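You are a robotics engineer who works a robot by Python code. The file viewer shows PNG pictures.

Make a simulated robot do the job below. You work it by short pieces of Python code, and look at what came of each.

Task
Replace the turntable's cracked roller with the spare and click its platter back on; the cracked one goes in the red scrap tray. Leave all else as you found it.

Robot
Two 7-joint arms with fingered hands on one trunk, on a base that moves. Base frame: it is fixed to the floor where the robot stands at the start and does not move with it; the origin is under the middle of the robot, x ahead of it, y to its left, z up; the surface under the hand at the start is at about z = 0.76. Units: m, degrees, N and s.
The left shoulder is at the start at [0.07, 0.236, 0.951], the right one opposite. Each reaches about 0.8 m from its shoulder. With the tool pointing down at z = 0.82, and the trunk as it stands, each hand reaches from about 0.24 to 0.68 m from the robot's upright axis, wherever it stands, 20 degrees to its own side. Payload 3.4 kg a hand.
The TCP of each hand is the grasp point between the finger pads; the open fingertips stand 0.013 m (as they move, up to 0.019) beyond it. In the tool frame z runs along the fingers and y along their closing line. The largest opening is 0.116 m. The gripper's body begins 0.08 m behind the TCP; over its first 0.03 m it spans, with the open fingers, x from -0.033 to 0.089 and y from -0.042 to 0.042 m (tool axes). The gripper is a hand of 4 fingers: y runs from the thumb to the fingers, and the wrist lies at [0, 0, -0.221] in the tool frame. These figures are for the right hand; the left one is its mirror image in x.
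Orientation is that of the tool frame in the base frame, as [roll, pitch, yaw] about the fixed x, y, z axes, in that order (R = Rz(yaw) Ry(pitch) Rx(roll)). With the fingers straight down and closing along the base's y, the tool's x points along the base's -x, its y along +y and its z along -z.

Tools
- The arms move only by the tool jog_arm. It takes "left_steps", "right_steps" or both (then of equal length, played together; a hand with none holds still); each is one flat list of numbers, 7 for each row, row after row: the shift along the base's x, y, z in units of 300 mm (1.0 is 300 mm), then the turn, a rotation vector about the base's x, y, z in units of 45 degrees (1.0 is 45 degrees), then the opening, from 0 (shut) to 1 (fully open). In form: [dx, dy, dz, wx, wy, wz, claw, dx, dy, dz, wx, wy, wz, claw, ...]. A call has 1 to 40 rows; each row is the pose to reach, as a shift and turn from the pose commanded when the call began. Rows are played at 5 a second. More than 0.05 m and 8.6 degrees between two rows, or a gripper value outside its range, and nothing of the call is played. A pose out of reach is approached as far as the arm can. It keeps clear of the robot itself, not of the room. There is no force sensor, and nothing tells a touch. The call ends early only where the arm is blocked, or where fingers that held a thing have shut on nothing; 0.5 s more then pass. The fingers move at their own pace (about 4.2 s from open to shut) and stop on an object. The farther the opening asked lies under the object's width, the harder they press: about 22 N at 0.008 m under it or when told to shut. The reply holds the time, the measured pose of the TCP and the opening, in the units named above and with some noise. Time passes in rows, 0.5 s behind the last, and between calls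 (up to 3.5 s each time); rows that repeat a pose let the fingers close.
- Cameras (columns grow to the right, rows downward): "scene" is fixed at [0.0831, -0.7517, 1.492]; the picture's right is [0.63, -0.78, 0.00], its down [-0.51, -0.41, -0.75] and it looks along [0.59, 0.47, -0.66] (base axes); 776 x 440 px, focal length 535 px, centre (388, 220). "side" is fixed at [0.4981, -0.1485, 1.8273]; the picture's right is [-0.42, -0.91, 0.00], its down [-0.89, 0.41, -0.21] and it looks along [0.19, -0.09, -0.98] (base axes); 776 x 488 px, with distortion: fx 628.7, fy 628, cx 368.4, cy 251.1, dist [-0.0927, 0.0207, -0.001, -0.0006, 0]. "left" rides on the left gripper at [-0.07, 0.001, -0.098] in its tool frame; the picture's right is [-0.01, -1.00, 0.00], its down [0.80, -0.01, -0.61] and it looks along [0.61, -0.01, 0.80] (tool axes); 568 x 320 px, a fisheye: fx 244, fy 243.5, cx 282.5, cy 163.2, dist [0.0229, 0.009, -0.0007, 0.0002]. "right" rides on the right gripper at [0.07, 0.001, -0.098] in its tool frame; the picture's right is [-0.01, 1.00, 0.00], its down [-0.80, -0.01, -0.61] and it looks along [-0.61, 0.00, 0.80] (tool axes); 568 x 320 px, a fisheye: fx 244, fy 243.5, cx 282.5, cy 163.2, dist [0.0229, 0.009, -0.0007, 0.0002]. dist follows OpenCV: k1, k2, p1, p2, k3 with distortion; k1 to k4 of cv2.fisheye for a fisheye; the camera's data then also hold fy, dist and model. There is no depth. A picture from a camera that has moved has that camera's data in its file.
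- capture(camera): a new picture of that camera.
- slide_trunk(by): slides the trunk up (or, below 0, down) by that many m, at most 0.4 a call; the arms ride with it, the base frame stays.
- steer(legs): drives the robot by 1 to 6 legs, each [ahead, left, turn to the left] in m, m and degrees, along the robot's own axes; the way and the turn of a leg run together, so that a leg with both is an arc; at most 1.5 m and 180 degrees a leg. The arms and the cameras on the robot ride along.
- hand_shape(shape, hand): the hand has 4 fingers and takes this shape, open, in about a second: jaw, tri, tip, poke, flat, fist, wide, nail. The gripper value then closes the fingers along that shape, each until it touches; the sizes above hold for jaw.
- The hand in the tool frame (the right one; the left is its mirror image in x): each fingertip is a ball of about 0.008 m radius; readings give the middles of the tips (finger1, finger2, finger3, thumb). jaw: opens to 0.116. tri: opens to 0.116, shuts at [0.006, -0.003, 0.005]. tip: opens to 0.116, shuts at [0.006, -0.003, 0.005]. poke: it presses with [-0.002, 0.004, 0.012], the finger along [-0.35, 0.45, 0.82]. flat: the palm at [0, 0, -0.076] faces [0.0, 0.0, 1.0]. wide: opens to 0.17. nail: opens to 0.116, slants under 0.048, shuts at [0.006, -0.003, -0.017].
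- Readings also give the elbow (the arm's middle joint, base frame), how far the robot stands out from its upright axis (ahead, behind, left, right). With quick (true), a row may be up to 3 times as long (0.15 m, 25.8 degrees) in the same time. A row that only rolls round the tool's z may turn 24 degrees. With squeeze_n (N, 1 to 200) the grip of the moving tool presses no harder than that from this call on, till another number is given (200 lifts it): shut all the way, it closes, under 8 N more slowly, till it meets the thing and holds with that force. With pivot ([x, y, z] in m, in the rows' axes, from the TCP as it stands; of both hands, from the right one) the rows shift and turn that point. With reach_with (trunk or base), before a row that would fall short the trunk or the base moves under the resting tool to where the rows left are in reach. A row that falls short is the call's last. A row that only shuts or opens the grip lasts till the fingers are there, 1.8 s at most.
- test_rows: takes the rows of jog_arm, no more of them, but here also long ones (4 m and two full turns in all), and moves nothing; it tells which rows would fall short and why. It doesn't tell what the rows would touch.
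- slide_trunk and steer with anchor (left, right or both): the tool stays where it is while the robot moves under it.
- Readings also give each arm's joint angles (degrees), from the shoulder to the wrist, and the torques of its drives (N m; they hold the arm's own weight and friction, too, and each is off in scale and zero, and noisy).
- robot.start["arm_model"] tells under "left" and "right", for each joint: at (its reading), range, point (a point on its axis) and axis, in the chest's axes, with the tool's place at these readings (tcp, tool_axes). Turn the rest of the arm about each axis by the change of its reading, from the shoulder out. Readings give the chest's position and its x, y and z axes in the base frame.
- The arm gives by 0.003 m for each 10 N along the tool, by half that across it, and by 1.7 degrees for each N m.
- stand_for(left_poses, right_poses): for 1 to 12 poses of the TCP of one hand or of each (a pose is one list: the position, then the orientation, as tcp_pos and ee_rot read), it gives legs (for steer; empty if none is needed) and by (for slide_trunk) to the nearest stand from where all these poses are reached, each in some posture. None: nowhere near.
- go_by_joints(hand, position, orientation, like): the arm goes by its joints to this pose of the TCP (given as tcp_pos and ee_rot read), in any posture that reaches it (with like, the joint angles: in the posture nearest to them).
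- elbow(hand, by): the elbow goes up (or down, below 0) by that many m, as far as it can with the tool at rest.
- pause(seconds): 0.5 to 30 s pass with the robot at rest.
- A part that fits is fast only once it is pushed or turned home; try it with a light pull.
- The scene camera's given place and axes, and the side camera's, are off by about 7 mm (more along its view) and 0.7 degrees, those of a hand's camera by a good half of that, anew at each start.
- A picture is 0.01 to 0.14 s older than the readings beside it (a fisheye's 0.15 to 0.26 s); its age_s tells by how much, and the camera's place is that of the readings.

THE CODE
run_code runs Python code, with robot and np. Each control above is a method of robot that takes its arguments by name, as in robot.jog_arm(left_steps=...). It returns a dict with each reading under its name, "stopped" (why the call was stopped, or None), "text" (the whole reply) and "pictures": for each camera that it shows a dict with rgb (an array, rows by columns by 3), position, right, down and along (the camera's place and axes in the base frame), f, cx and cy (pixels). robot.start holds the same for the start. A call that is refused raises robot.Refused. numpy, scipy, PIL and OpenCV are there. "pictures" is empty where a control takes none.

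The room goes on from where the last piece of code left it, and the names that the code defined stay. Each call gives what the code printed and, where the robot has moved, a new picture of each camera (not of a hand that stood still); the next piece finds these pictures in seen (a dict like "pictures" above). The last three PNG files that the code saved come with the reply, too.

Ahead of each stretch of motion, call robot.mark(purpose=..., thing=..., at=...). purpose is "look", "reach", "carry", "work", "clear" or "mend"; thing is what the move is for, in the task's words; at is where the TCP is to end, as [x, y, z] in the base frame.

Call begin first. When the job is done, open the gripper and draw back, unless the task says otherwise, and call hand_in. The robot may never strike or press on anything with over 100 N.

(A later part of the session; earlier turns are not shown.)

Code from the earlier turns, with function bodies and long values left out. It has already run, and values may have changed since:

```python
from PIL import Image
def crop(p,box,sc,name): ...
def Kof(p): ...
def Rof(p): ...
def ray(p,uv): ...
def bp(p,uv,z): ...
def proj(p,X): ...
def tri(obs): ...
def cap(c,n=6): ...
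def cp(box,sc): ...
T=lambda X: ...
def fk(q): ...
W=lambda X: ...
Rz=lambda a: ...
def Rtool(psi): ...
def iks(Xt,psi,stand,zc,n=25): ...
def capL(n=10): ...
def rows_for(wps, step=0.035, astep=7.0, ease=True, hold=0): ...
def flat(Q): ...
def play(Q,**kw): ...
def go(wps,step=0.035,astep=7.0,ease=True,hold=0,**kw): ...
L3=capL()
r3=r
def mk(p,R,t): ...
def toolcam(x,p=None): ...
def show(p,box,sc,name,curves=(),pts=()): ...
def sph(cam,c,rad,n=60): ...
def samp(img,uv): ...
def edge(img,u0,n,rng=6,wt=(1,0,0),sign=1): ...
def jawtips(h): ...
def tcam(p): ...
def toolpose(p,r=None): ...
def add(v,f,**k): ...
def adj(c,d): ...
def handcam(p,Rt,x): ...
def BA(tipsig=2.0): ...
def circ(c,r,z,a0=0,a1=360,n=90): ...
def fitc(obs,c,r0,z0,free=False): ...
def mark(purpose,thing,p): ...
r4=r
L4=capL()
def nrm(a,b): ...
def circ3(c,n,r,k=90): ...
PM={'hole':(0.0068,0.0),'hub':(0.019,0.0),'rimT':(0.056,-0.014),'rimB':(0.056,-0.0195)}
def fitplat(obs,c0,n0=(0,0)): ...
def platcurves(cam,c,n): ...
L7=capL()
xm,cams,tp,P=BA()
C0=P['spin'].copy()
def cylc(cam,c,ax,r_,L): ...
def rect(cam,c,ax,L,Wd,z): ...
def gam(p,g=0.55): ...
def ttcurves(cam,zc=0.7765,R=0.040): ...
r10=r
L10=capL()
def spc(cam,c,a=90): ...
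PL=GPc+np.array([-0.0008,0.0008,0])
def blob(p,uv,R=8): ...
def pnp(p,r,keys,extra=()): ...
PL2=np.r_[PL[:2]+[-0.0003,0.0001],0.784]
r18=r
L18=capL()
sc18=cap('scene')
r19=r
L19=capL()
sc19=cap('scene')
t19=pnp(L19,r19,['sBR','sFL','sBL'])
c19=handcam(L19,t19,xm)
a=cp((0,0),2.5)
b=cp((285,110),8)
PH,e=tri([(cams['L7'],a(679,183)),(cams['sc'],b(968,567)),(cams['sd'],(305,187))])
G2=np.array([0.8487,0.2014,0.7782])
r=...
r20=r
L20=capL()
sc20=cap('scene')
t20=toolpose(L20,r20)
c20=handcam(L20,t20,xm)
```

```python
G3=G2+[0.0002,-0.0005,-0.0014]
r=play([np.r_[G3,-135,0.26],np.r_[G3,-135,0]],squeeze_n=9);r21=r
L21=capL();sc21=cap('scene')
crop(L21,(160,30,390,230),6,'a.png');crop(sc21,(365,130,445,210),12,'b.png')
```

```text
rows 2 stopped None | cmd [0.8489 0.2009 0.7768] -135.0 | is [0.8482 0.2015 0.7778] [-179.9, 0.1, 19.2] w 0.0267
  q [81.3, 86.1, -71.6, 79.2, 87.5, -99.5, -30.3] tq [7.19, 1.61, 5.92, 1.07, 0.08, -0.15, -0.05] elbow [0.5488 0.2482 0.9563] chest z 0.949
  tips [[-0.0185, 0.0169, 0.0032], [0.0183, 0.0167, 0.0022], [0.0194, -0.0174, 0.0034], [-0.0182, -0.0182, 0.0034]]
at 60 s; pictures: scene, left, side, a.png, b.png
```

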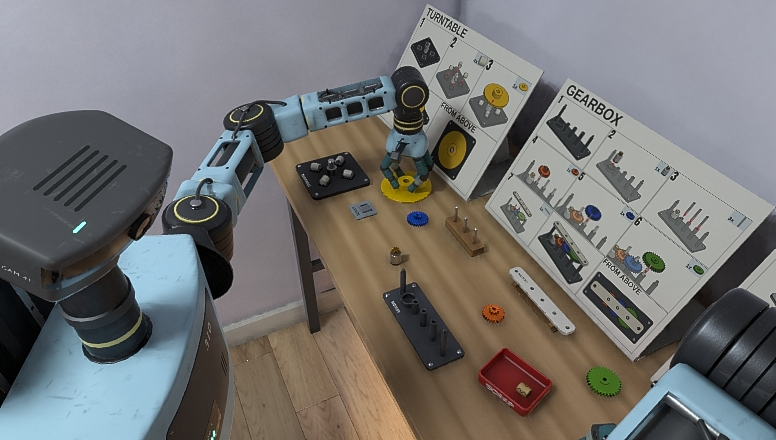

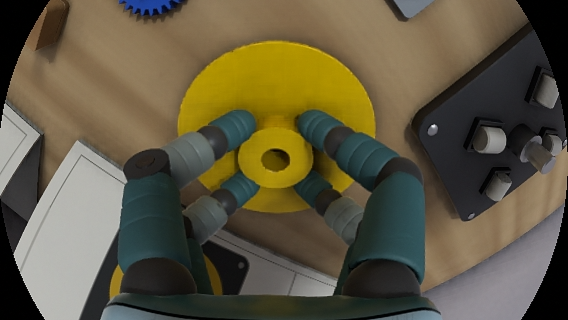

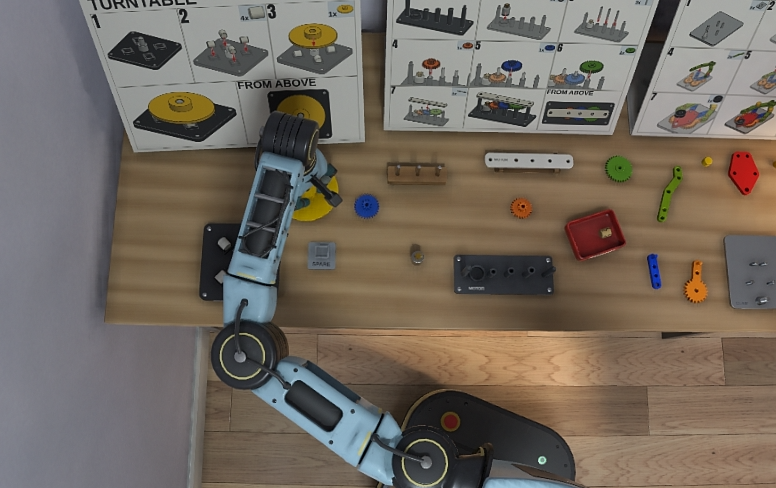

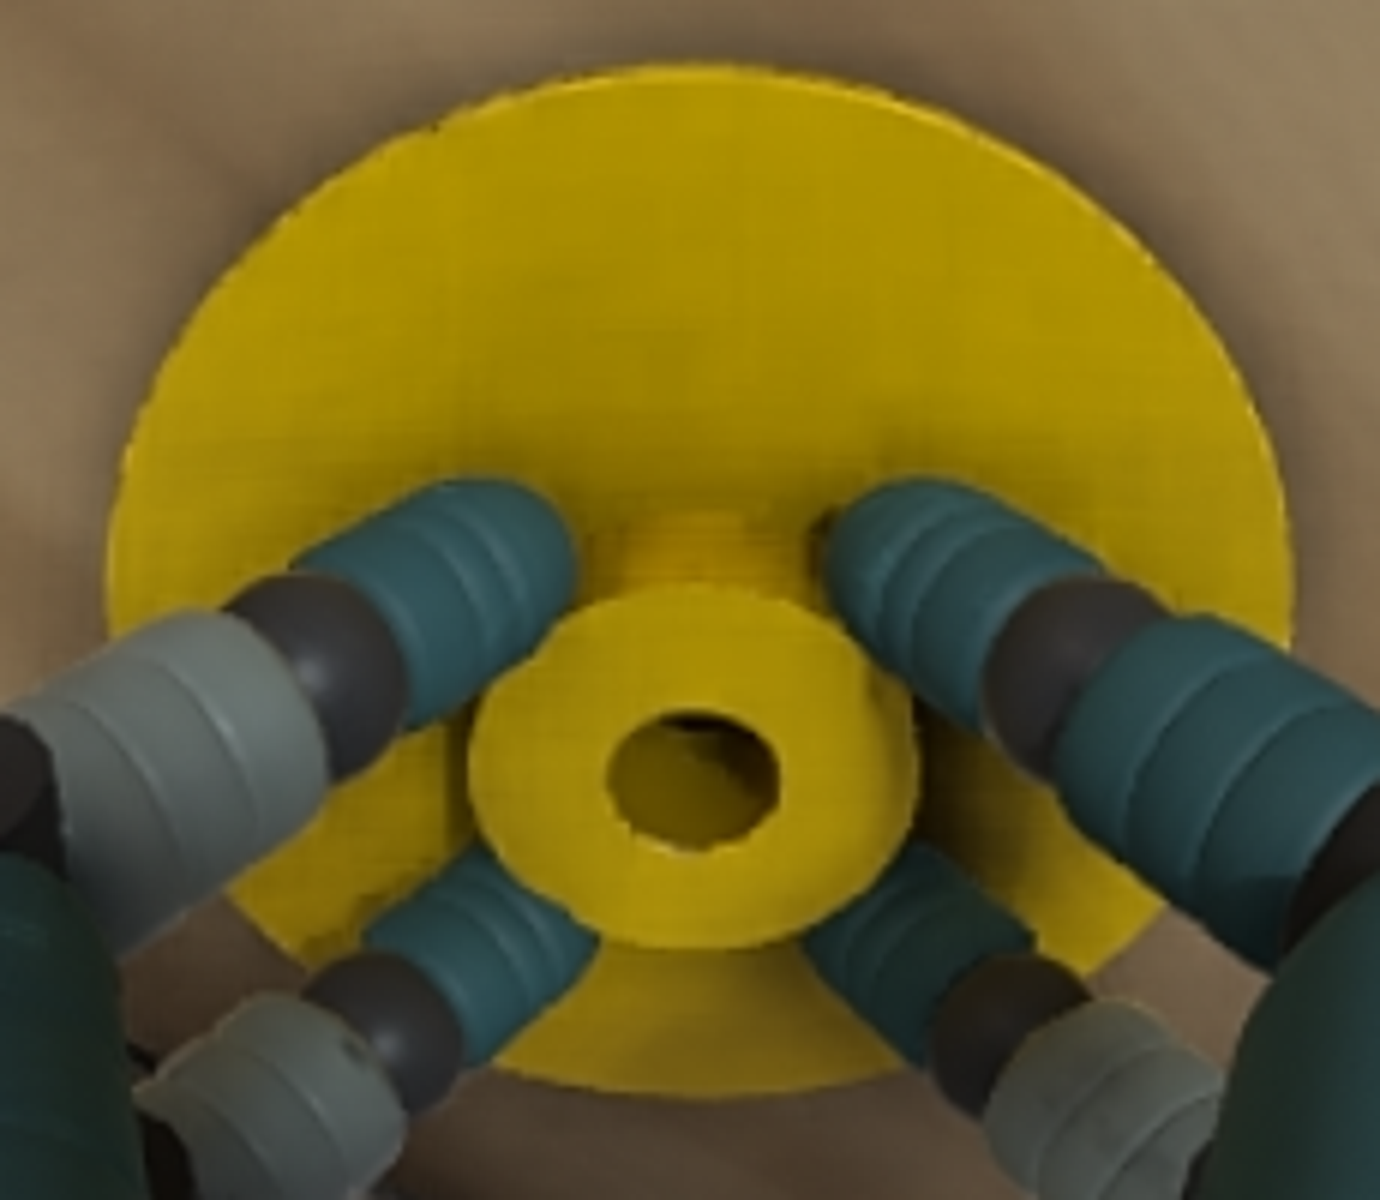

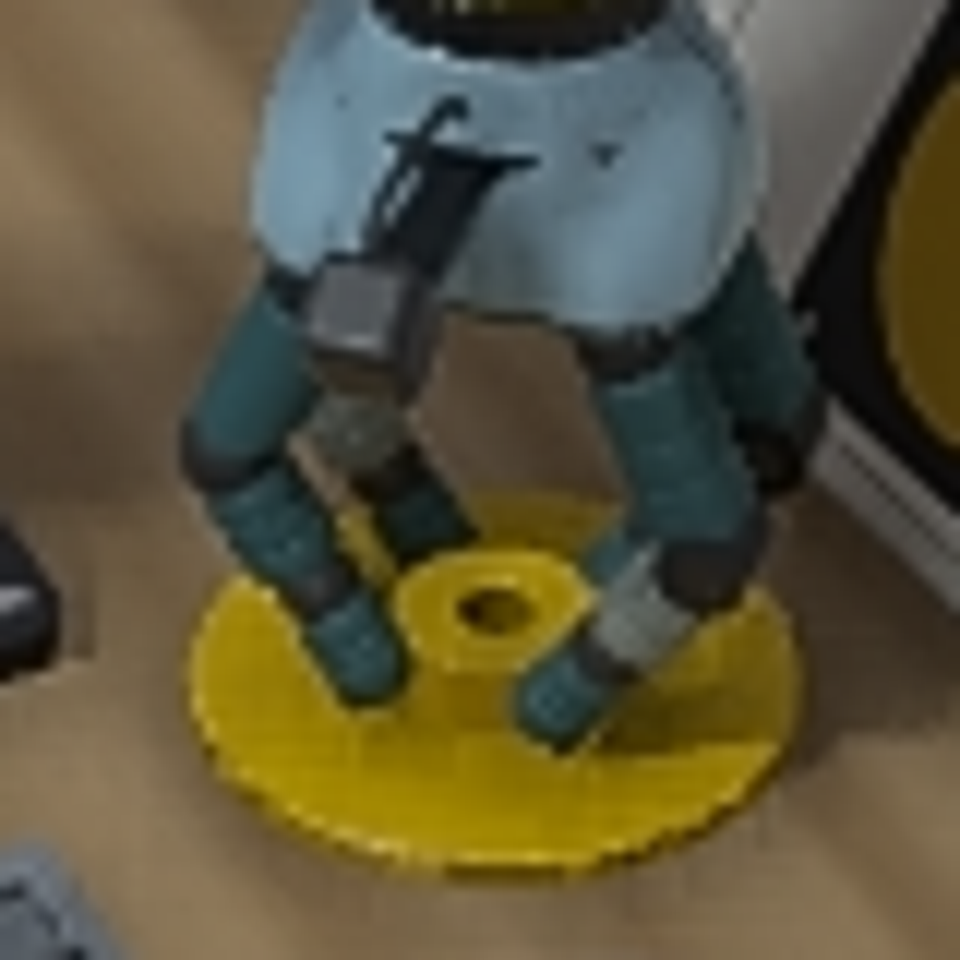

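```python
HP=np.array([C0[0]+0.0003,C0[1],0.831])
mark('carry','platter',np.r_[HP[:2],0.805])
r=go([(G3+[0,0,0.018],-135,0),((0.822,0.223,0.832),-135,0),((0.76,0.274,0.846),-135,0),((0.725,0.303,0.841),-135,0),(HP,-135,0)],step=0.02);r22=r
L22=capL();sc22=cap('scene');sd22=cap('side')
crop(L22,(140,20,410,230),5.5,'a.png');crop(sc22,(290,120,380,210),12,'b.png')
```

```text
rows 14 stopped None | cmd [0.716  0.3105 0.831 ] -135.0 | is [0.7155 0.3114 0.8317] [-179.9, 0.0, 19.1] w 0.0264
  q [82.2, 114.5, -67.6, 92.7, 94.0, -105.2, -43.7] tq [1.17, 1.62, 6.58, 0.25, 0.07, -0.15, -0.08] elbow [0.4197 0.2891 0.9725] chest z 0.9498
  tips [[-0.0185, 0.0169, 0.0032], [0.0191, 0.0156, 0.0029], [0.0194, -0.0174, 0.0034], [-0.0182, -0.0182, 0.0034]]
at 63 s; pictures: scene, left, side, a.png, b.png
```

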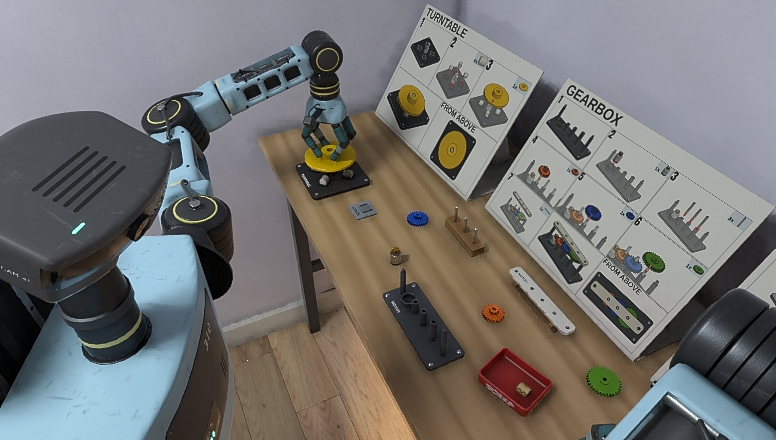

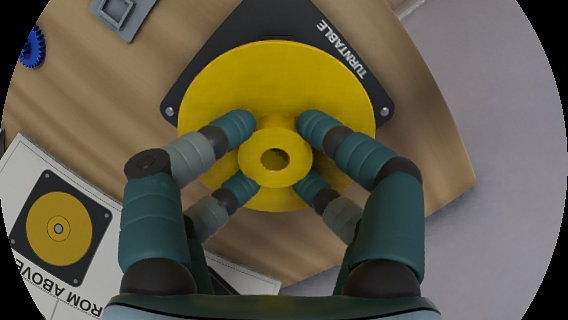

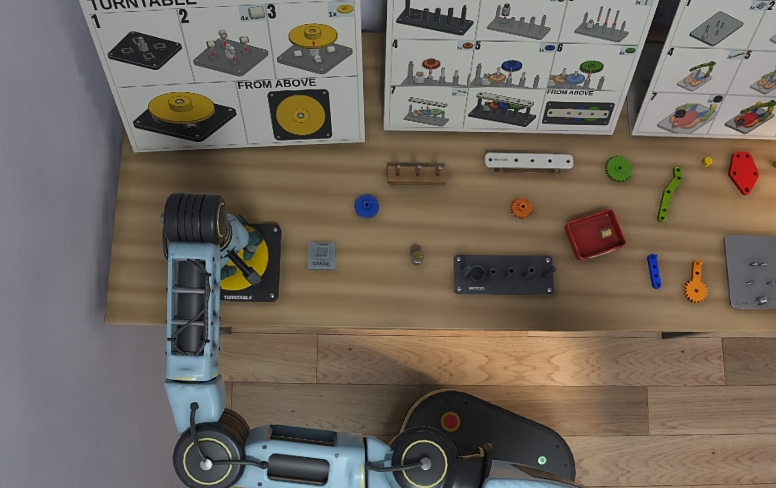

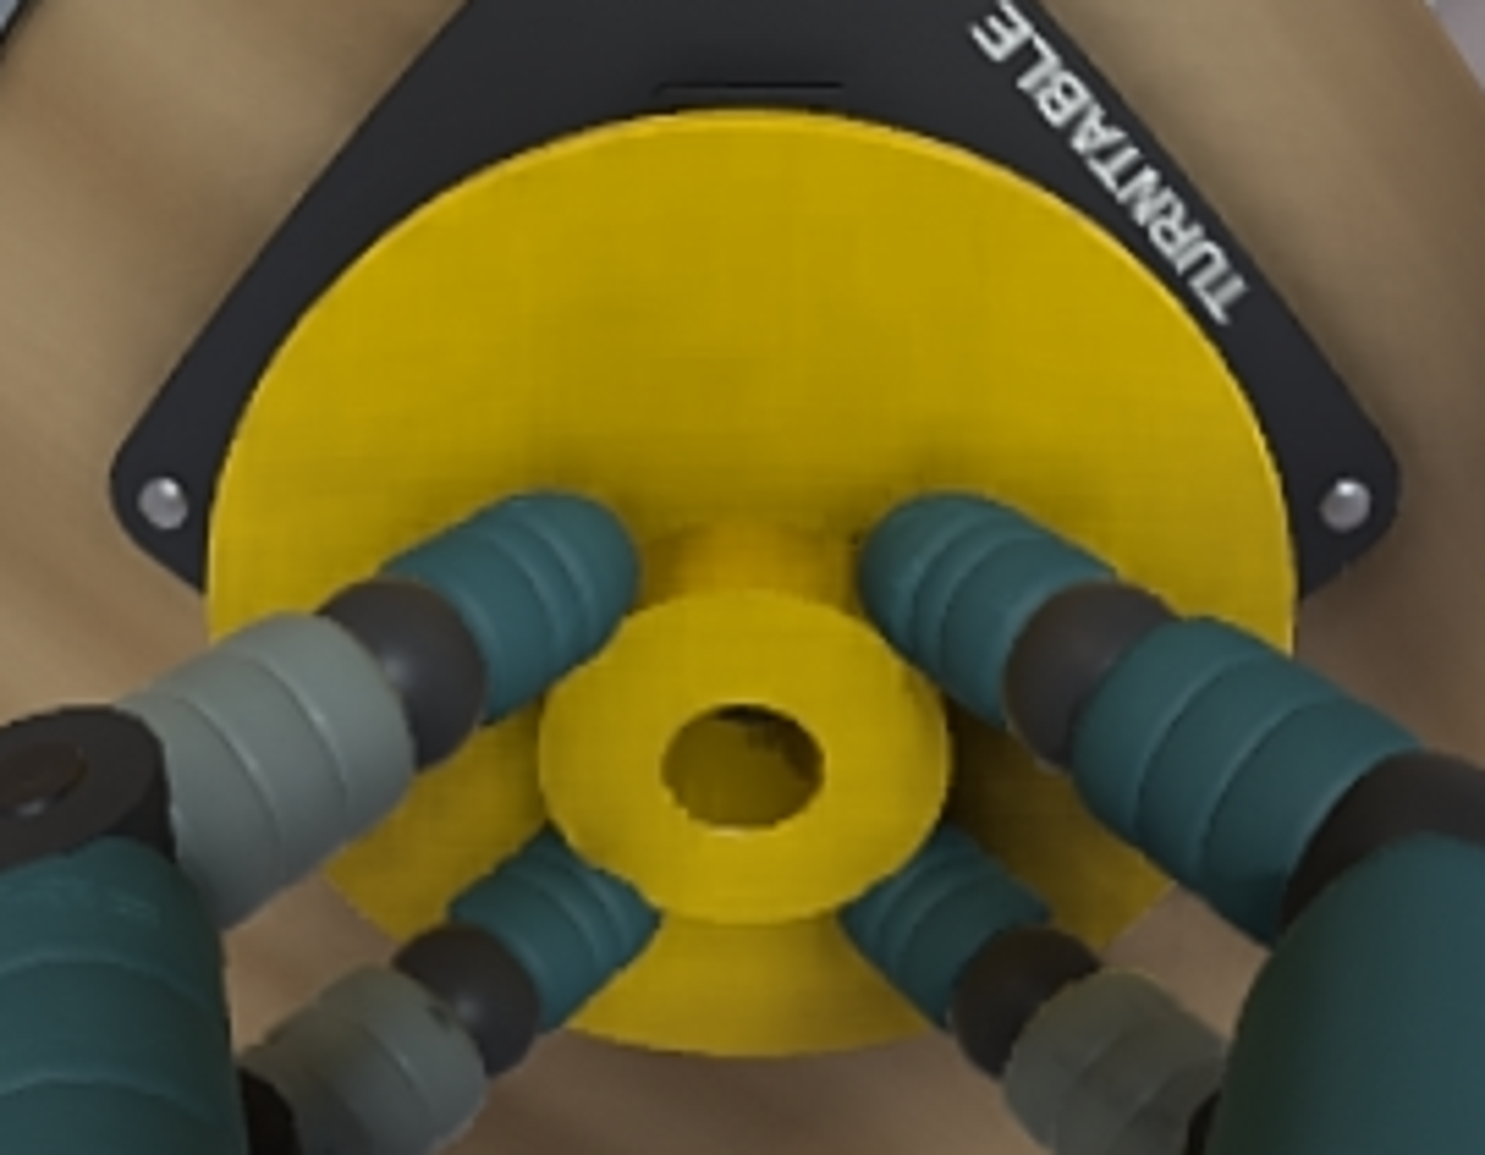

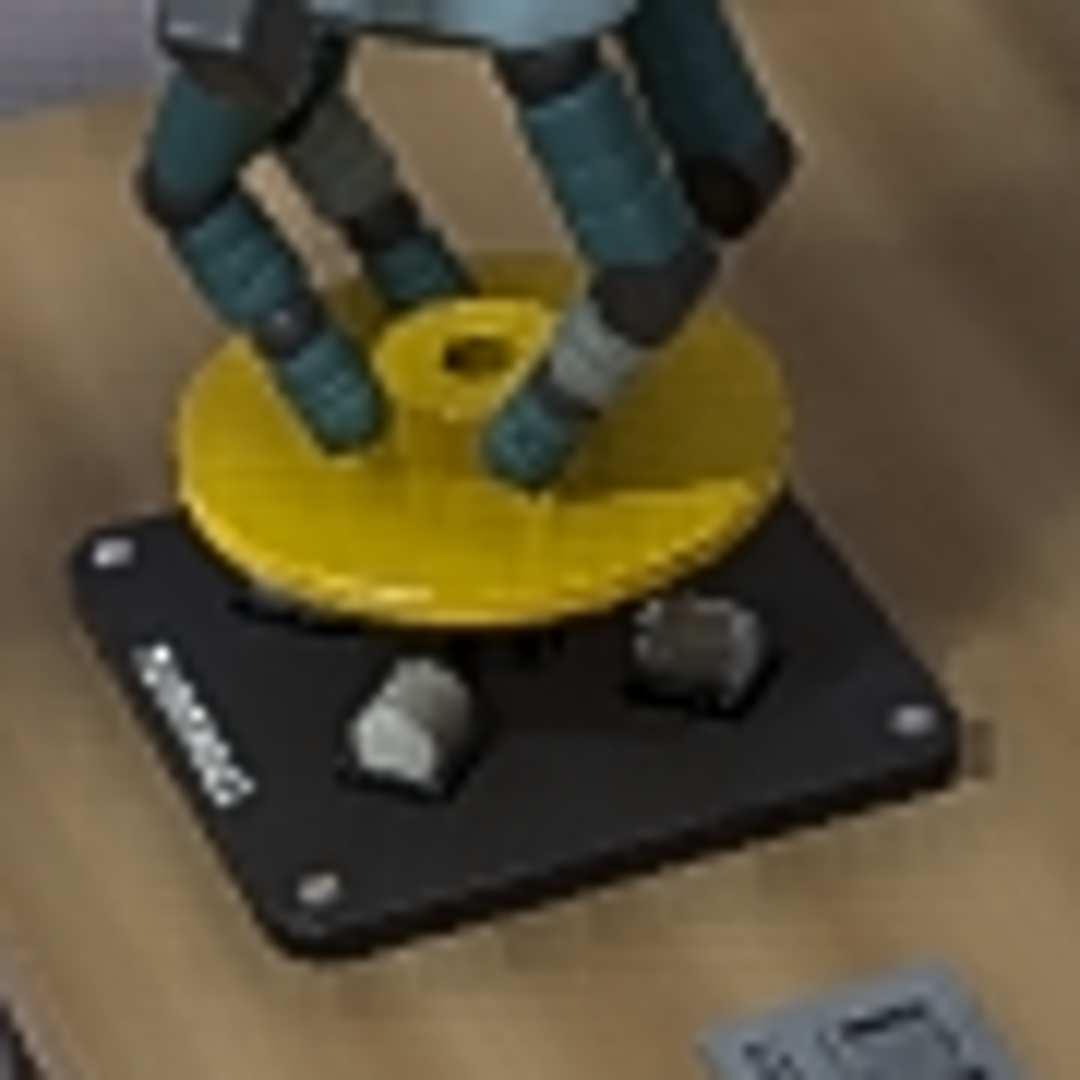

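```python
PM['hole']=(0.0071,0.0)
def autoplat(p,cam,c,n=np.array([0,0,1.])):
    img=p['rgb'].astype(float)
    for it in range(2):
        obs=[]
        for k in ['hole','rimT']:
            r_,h=PM[k];X=circ3(c+h*n,n,r_,60 if k=='rimT' else 25)[:-1];Xo=circ3(c+h*n,n,r_+0.001,60 if k=='rimT' else 25)[:-1]
            for u,uo,x in zip(proj(cam,X),proj(cam,Xo),X):
                d=(uo-u)/np.linalg.norm(uo-u)
                e,g=edge(p['rgb'],u,d,rng=3.5,wt=(0.5,0.5,-1) if k=='rimT' else (0.5,0.5,0),sign=-1 if k=='rimT' else 1)
                if k=='rimT':
                    ci,co=samp(p['rgb'],np.array([e-3*d,e+3*d]))
                    if ci[0]<1.8*ci[2] or co[1]>co[0]+6 or g<10: continue
                    kk='rimB' if (cam['position']-x)[:2]@(x-c)[:2]>0 else 'rimT'
                    obs.append((cam,kk,e,1))
                elif g>8: obs.append((cam,k,e,1))
        c,n,f=fitplat(obs,c,n[:2])
    return c,n,f.std(),obs
t22=pnp(L22,r22,['sBR','sFL']);c22=handcam(L22,t22,xm)
c,n,s,obs=autoplat(L22,c22,t22[1]+[0,0,0.0005]);print('now tcp',t22[1],'hub',c,n,s,len(obs),'bottom-spindle',(c-0.02*n-C0)*1000)
show(L22,(140,20,410,230),5.5,'a.png',platcurves(c22,c,n),[o[2] for o in obs]);show(sc22,(290,120,380,210),12,'b.png',platcurves(cams['sc'],c,n))
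t4=pnp(L4,r4,['sBL','sFR']);c4=handcam(L4,t4,xm)
c_,n_,s,obs=autoplat(L4,c4,C0+[0,0,0.0005]);print('ref4 tcp',t4[1],'hub',c_,n_,s,len(obs),(c_-0.02*n_-C0)*1000)
t3=pnp(L3,r3,['sBL','sFR']);c3=handcam(L3,t3,xm)
c_,n_,s,obs=autoplat(L3,c3,C0+[0,0,0.0005]);print('ref3 tcp',t3[1],'hub',c_,n_,s,len(obs),(c_-0.02*n_-C0)*1000)
```

```text
pnp d [ 0.3809  0.367  -0.6252  0.1667  0.1416 -0.4713] res [ 0.01 -0.07 -0.02  0.07]
now tcp [0.7162 0.3113 0.8313] hub [0.7157 0.3107 0.832 ] [ 0.0042 -0.0045  1.    ] 0.1866288627758434 64 bottom-spindle [-0.1058  0.3182  6.7493]
  pnp d [ 0.5389  0.0393 -1.5217  0.1953 -0.2041  0.4676] res [ 0.01  0.06 -0.01 -0.07]
ref4 tcp [0.7158 0.31   0.8047] hub [0.7159 0.3107 0.8044] [ 0.0017 -0.0017  1.    ] 0.2609615482639344 66 [  0.1061   0.2205 -20.9346]
  pnp d [ 0.6114  0.0677 -1.3824  0.3834 -0.4032  1.2572] res [ 0.03  0.19 -0.01 -0.2 ]
ref3 tcp [0.7128 0.3088 0.8469] hub [0.7158 0.3113 0.8033] [-0.0005 -0.0034  1.    ] 0.27337241938540274 77 [  0.0468   0.9281 -22.0179]
at 63 s; pictures: a.png, b.png
```

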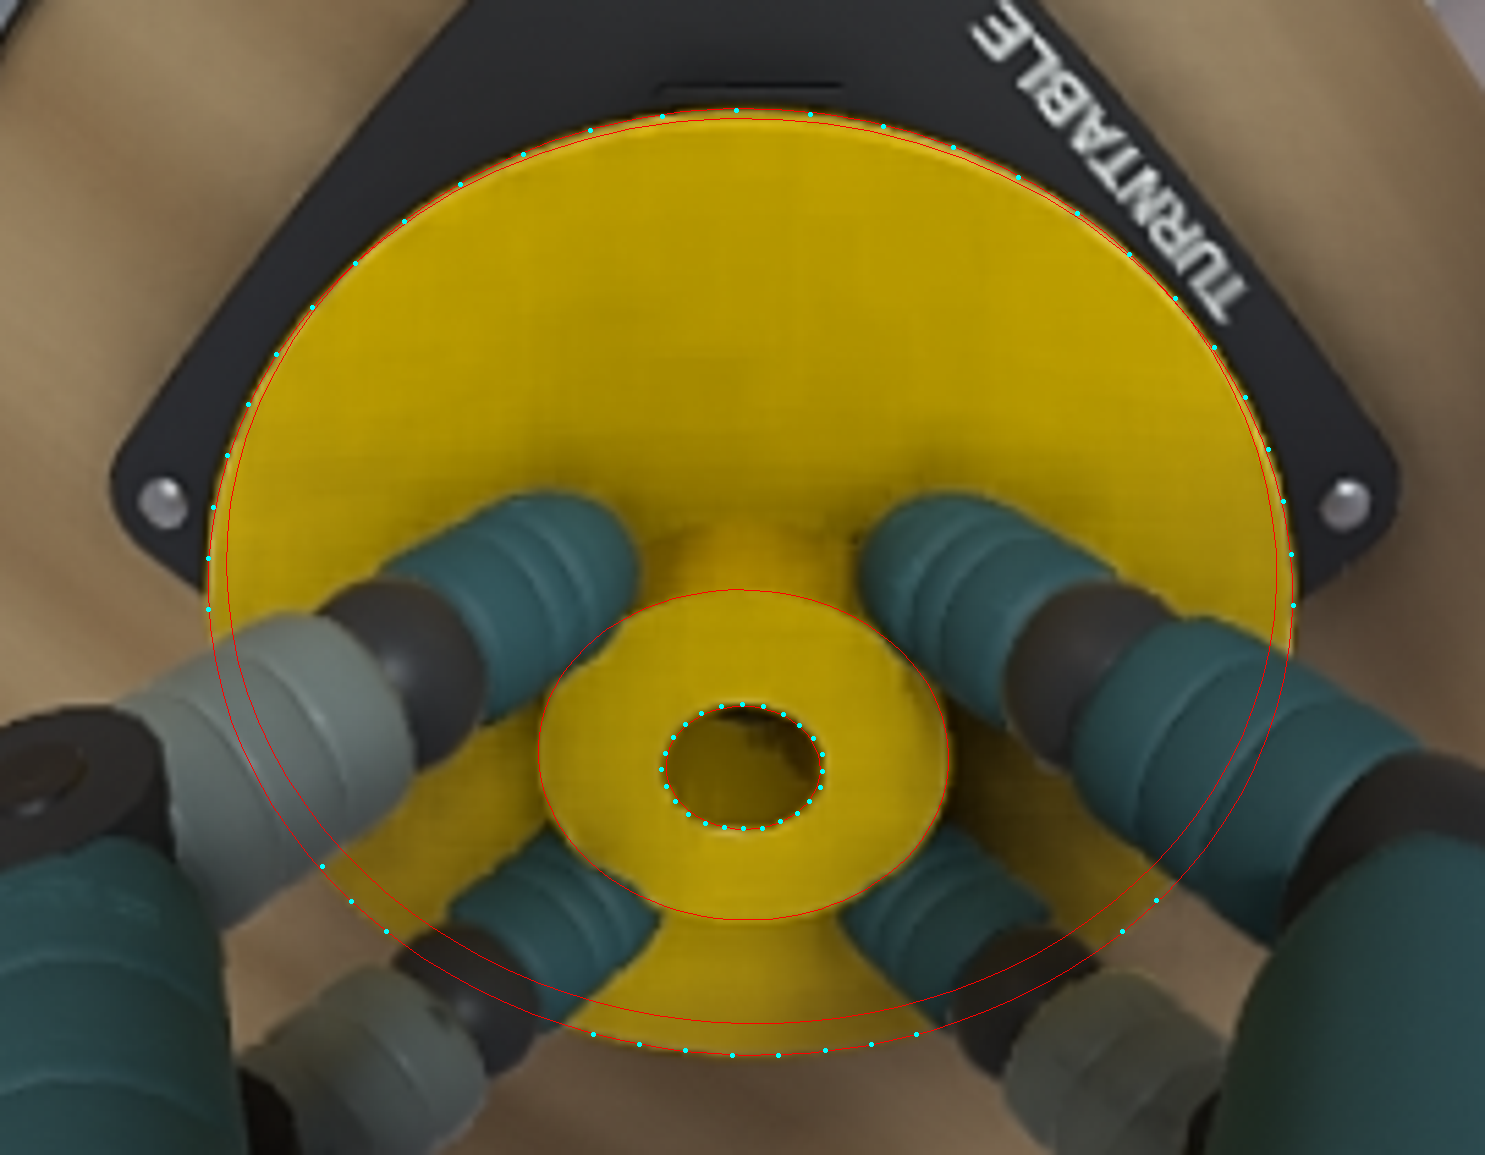

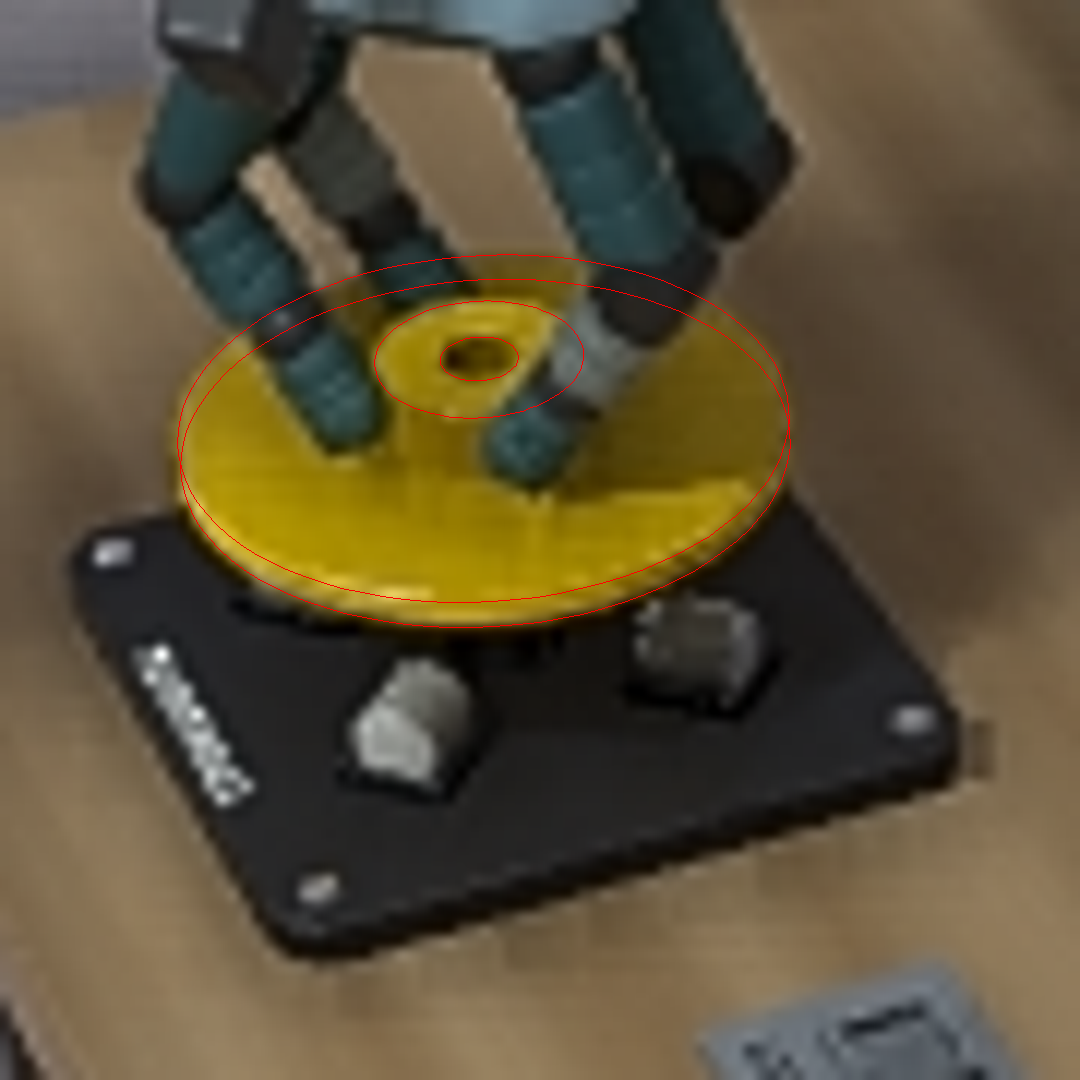

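```python
XY=HP[:2]+[0.0001,-0.0002]
r=play([np.r_[XY,z,-135,0] for z in [0.8275,0.824,0.8205,0.816,0.8115,0.8075,0.8045]]);r23=r
L23=capL();sc23=cap('scene')
def chk(L,r):
    t=pnp(L,r,['sBR','sFL']);cam=handcam(L,t,xm);c,n,s,obs=autoplat(L,cam,np.r_[C0[:2],min(t[1][2]+0.001,0.808)]);print('tcp',t[1],'hub',c,n,round(s,2),len(obs));return cam,c,n
chk(L23,r23)
crop(L23,(120,20,450,290),4,'a.png');crop(sc23,(285,110,395,230),9,'b.png')
```

```text
rows 7 stopped None | cmd [0.7161 0.3103 0.8045] -135.0 | is [0.7143 0.3105 0.8056] [-180.0, 0.0, 19.1] w 0.0255
  q [81.7, 115.9, -72.0, 94.5, 94.4, -100.2, -43.4] tq [0.56, 1.1, 5.23, 0.36, 0.3, -0.39, -0.07] elbow [0.4141 0.286  0.9737] chest z 0.9498
  tips [[-0.0185, 0.0169, 0.0032], [0.0191, 0.0156, 0.0029], [0.0194, -0.0174, 0.0034], [-0.0182, -0.0182, 0.0034]]
  pnp d [ 0.9405  0.6301 -0.1255  0.4536  0.4252 -1.141 ] res [-0.   -0.15 -0.02  0.15]
tcp [0.7161 0.3103 0.8059] hub [0.7154 0.3099 0.8066] [-0.0093 -0.0045  0.9999] 0.18 64
at 65 s; pictures: scene, left, side, a.png, b.png
```

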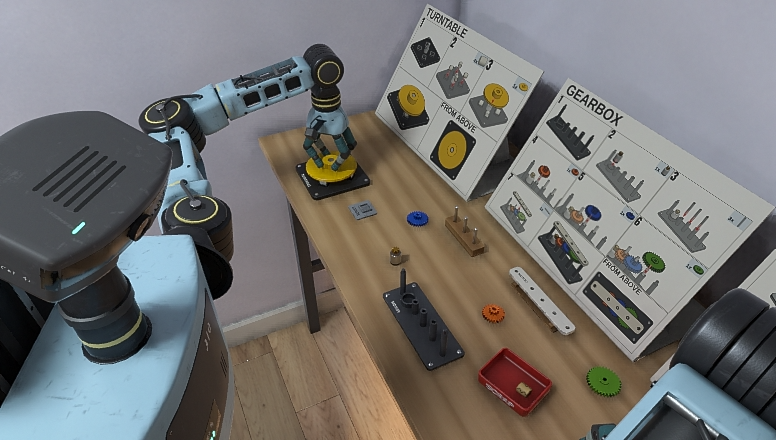

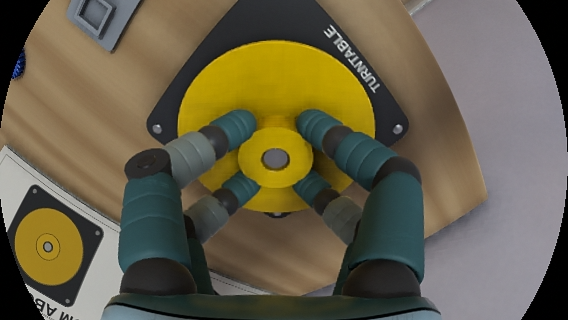

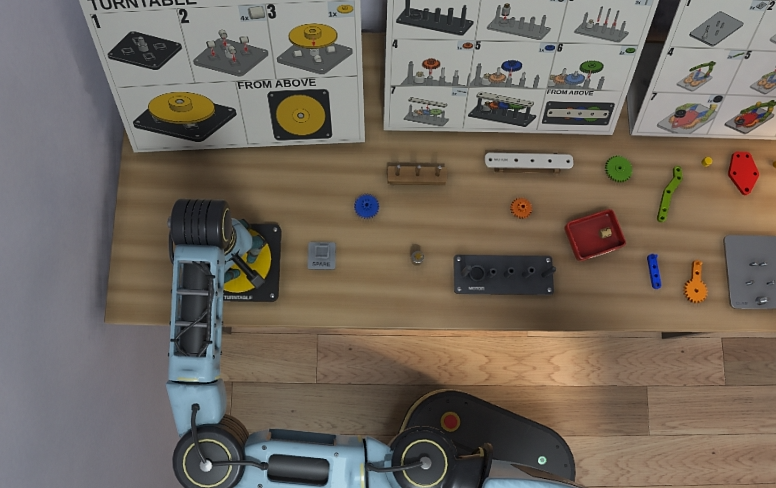

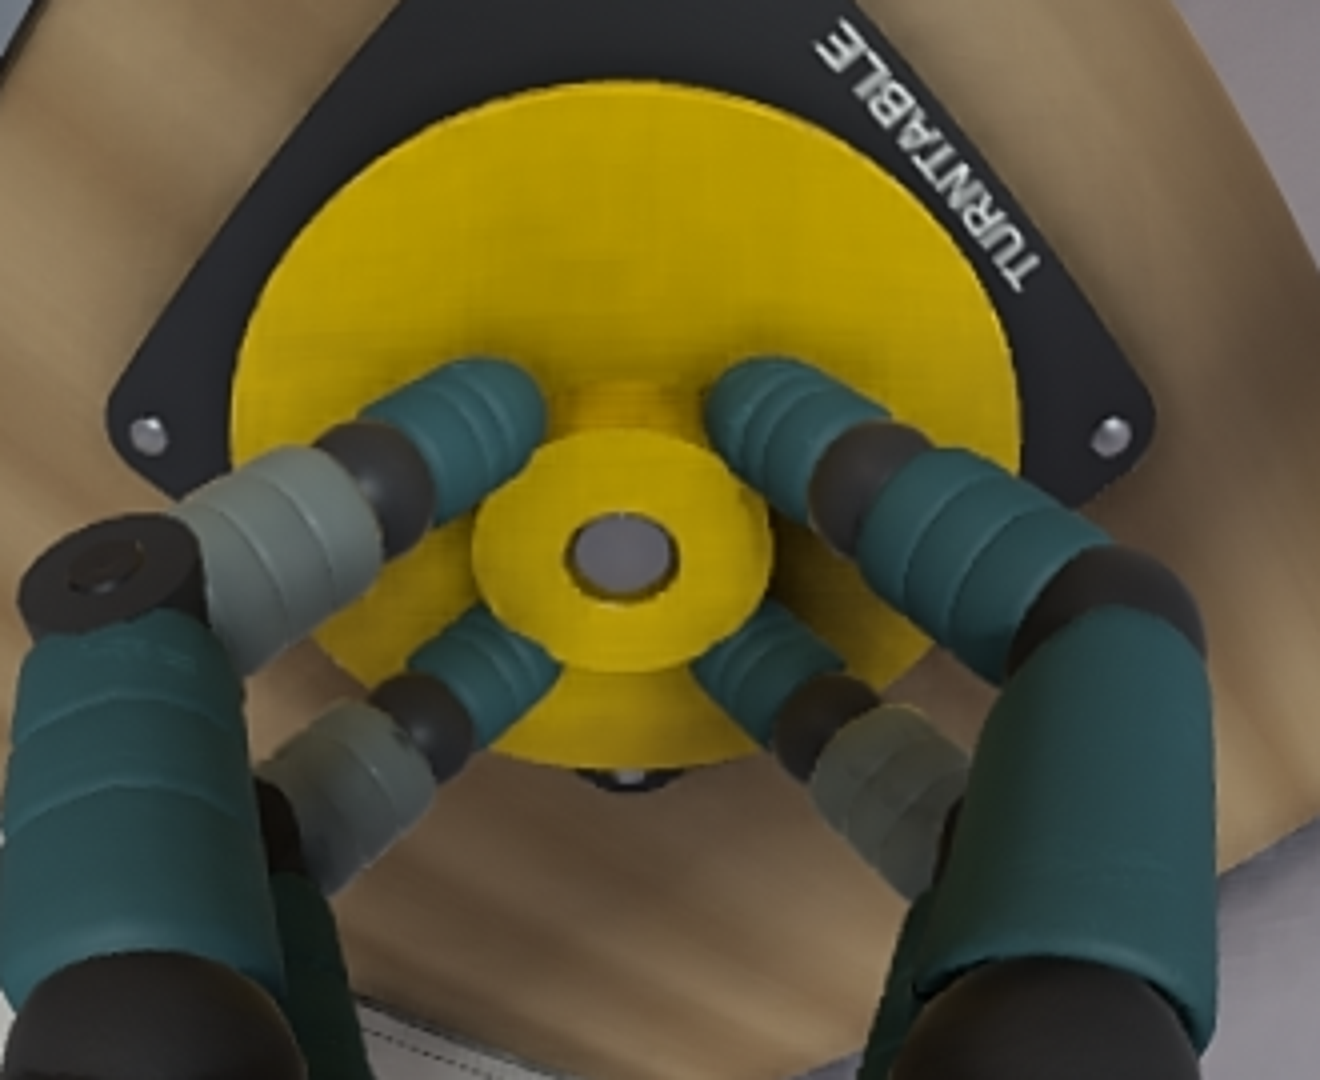

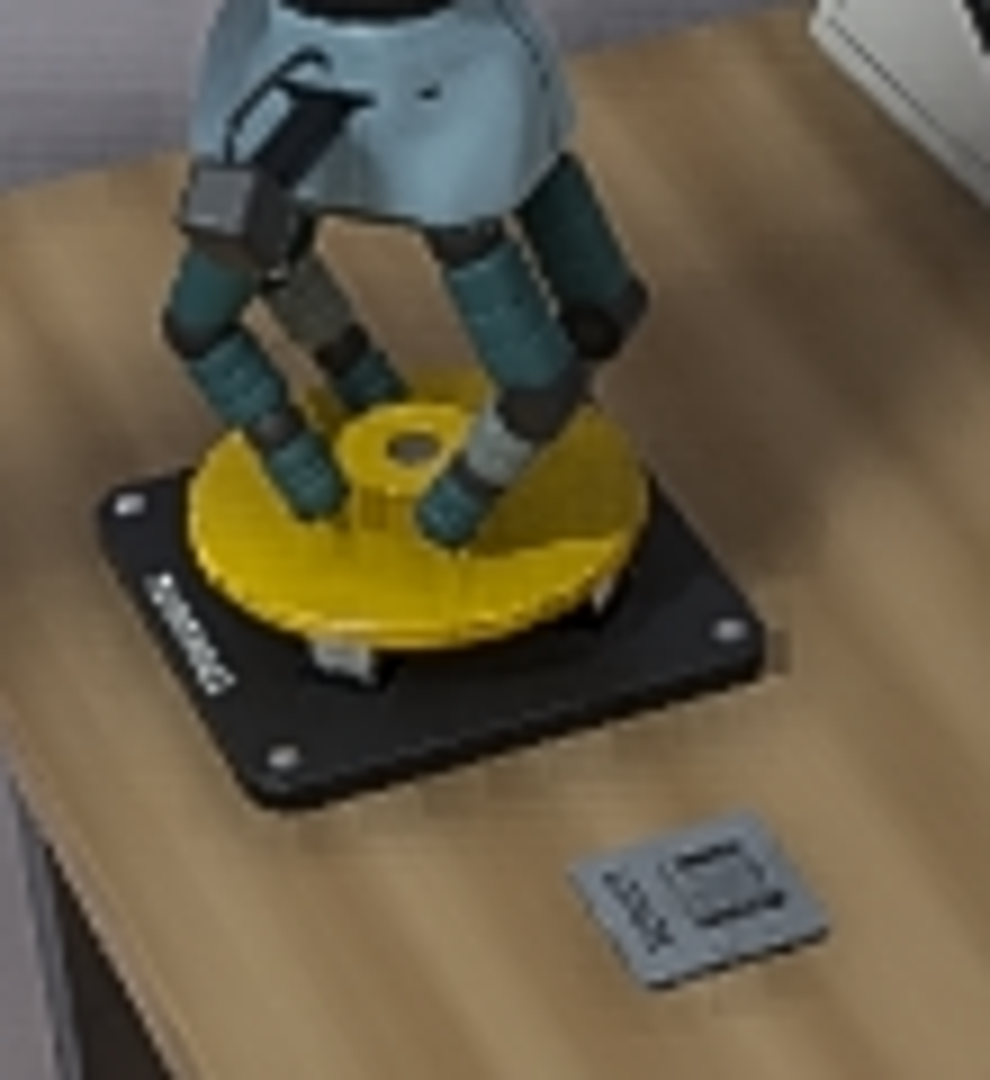

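```python
mark('work','platter',np.r_[XY,0.802])
r=play([np.r_[XY,z,-135,0] for z in [0.802,0.7995,0.797,0.795]]);r24=r
L24=capL();sc24=cap('scene')
chk(L24,r24)
def strip(ps,box,sc,name):
    ims=[Image.fromarray(p['rgb']).crop(box) for p in ps];ims=[i.resize((int(i.width*sc),int(i.height*sc)),Image.BICUBIC) for i in ims]
    Image.fromarray(np.hstack([np.array(i) for i in ims])).save(name)
crop(L24,(120,20,450,290),4,'a.png');strip([L4,L23,L24],(250,135,300,185),10,'b.png')
```

```text
rows 4 stopped None | cmd [0.7161 0.3103 0.795 ] -135.0 | is [0.716  0.3102 0.8044] [-179.8, 0.0, 19.2] w 0.0263
  q [81.4, 115.7, -72.4, 94.1, 94.3, -99.6, -43.6] tq [-2.65, 0.0, -0.85, 1.65, 1.1, -0.86, -0.06] elbow [0.4162 0.2882 0.973 ] chest z 0.9512
  tips [[-0.0188, 0.0155, 0.0036], [0.0191, 0.0156, 0.0029], [0.0194, -0.0174, 0.0034], [-0.0182, -0.0182, 0.0034]]
  pnp d [-0.2904  0.2544 -0.2508  0.1746  0.1764 -0.4104] res [ 0.   -0.06 -0.    0.05]
tcp [0.7162 0.3105 0.8039] hub [0.7157 0.3102 0.8053] [-0.0013 -0.002   1.    ] 0.23 64
at 66 s; pictures: scene, side, a.png, b.png
```

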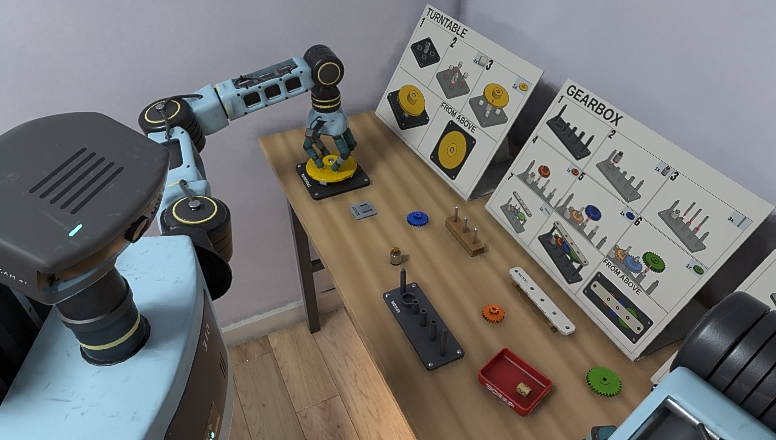

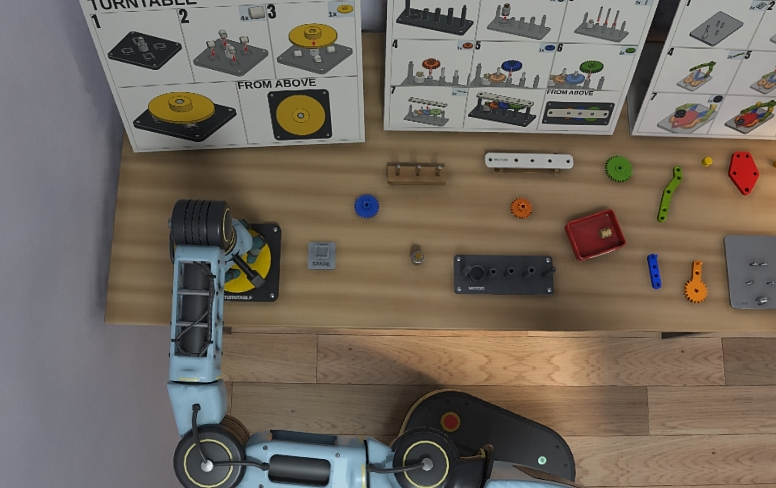

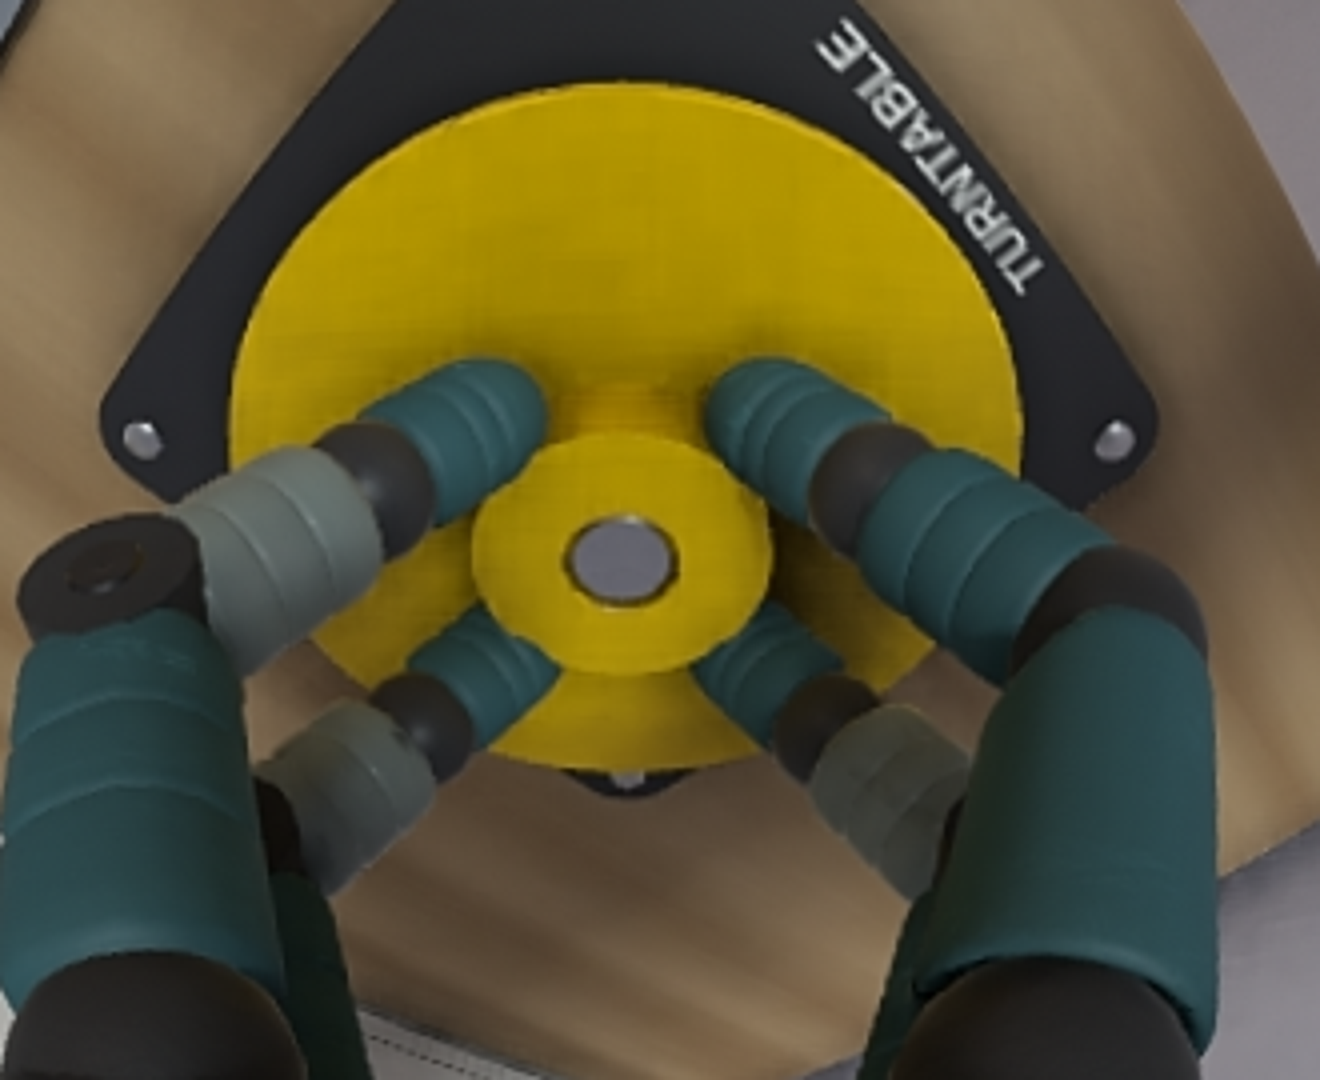

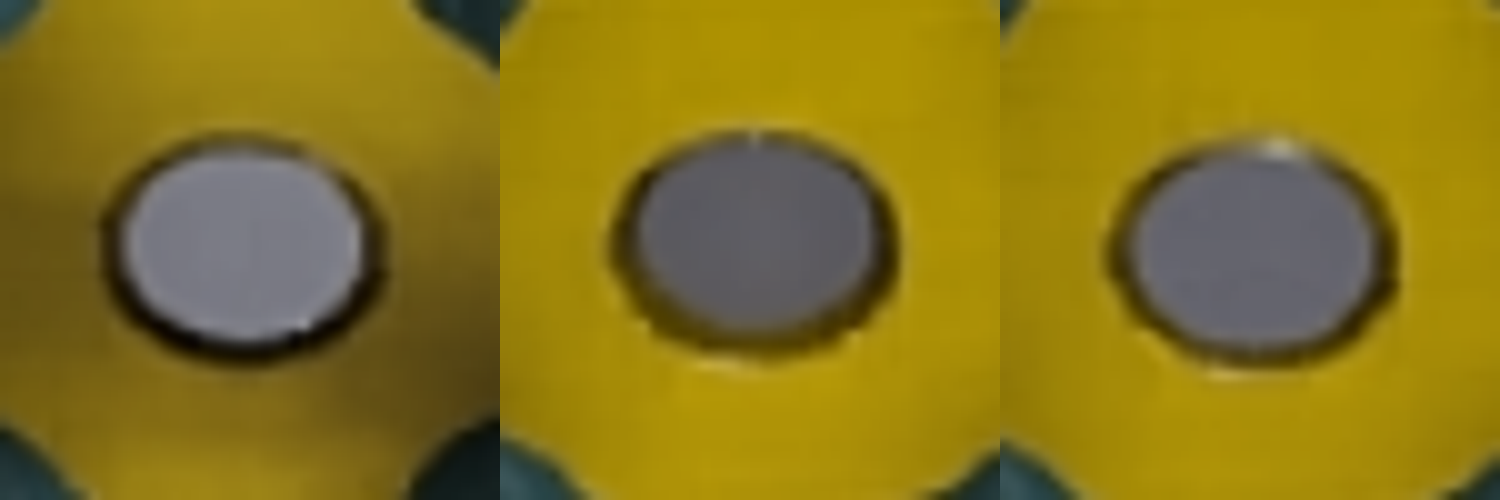

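```python
mark('work','platter',np.r_[XY,0.806])
r=play([np.r_[XY,z,-135,0] for z in [0.800,0.804,0.806]]);r25=r
L25=capL();sc25=cap('scene')
chk(L25,r25)
strip([L23,L24,L25],(250,135,300,185),10,'b.png')
```

```text
rows 3 stopped None | cmd [0.7161 0.3103 0.806 ] -135.0 | is [0.7163 0.311  0.8057] [-179.9, 0.2, 19.1] w 0.0252
  q [81.3, 115.8, -71.7, 94.3, 94.5, -100.3, -43.5] tq [2.04, 2.12, 7.82, 0.27, -0.05, -0.38, -0.01] elbow [0.4145 0.2865 0.9744] chest z 0.9499
  tips [[-0.0194, 0.0169, 0.0028], [0.0191, 0.0156, 0.0029], [0.0194, -0.0174, 0.0034], [-0.0182, -0.0182, 0.0034]]
  pnp d [-0.0159 -0.2569 -1.4259  0.1999  0.2058 -0.5321] res [ 0.01 -0.07 -0.02  0.06]
tcp [0.7164 0.3108 0.8044] hub [0.7158 0.3103 0.8051] [-0.002  -0.0047  1.    ] 0.21 64
at 67 s; pictures: scene, side, b.png
```

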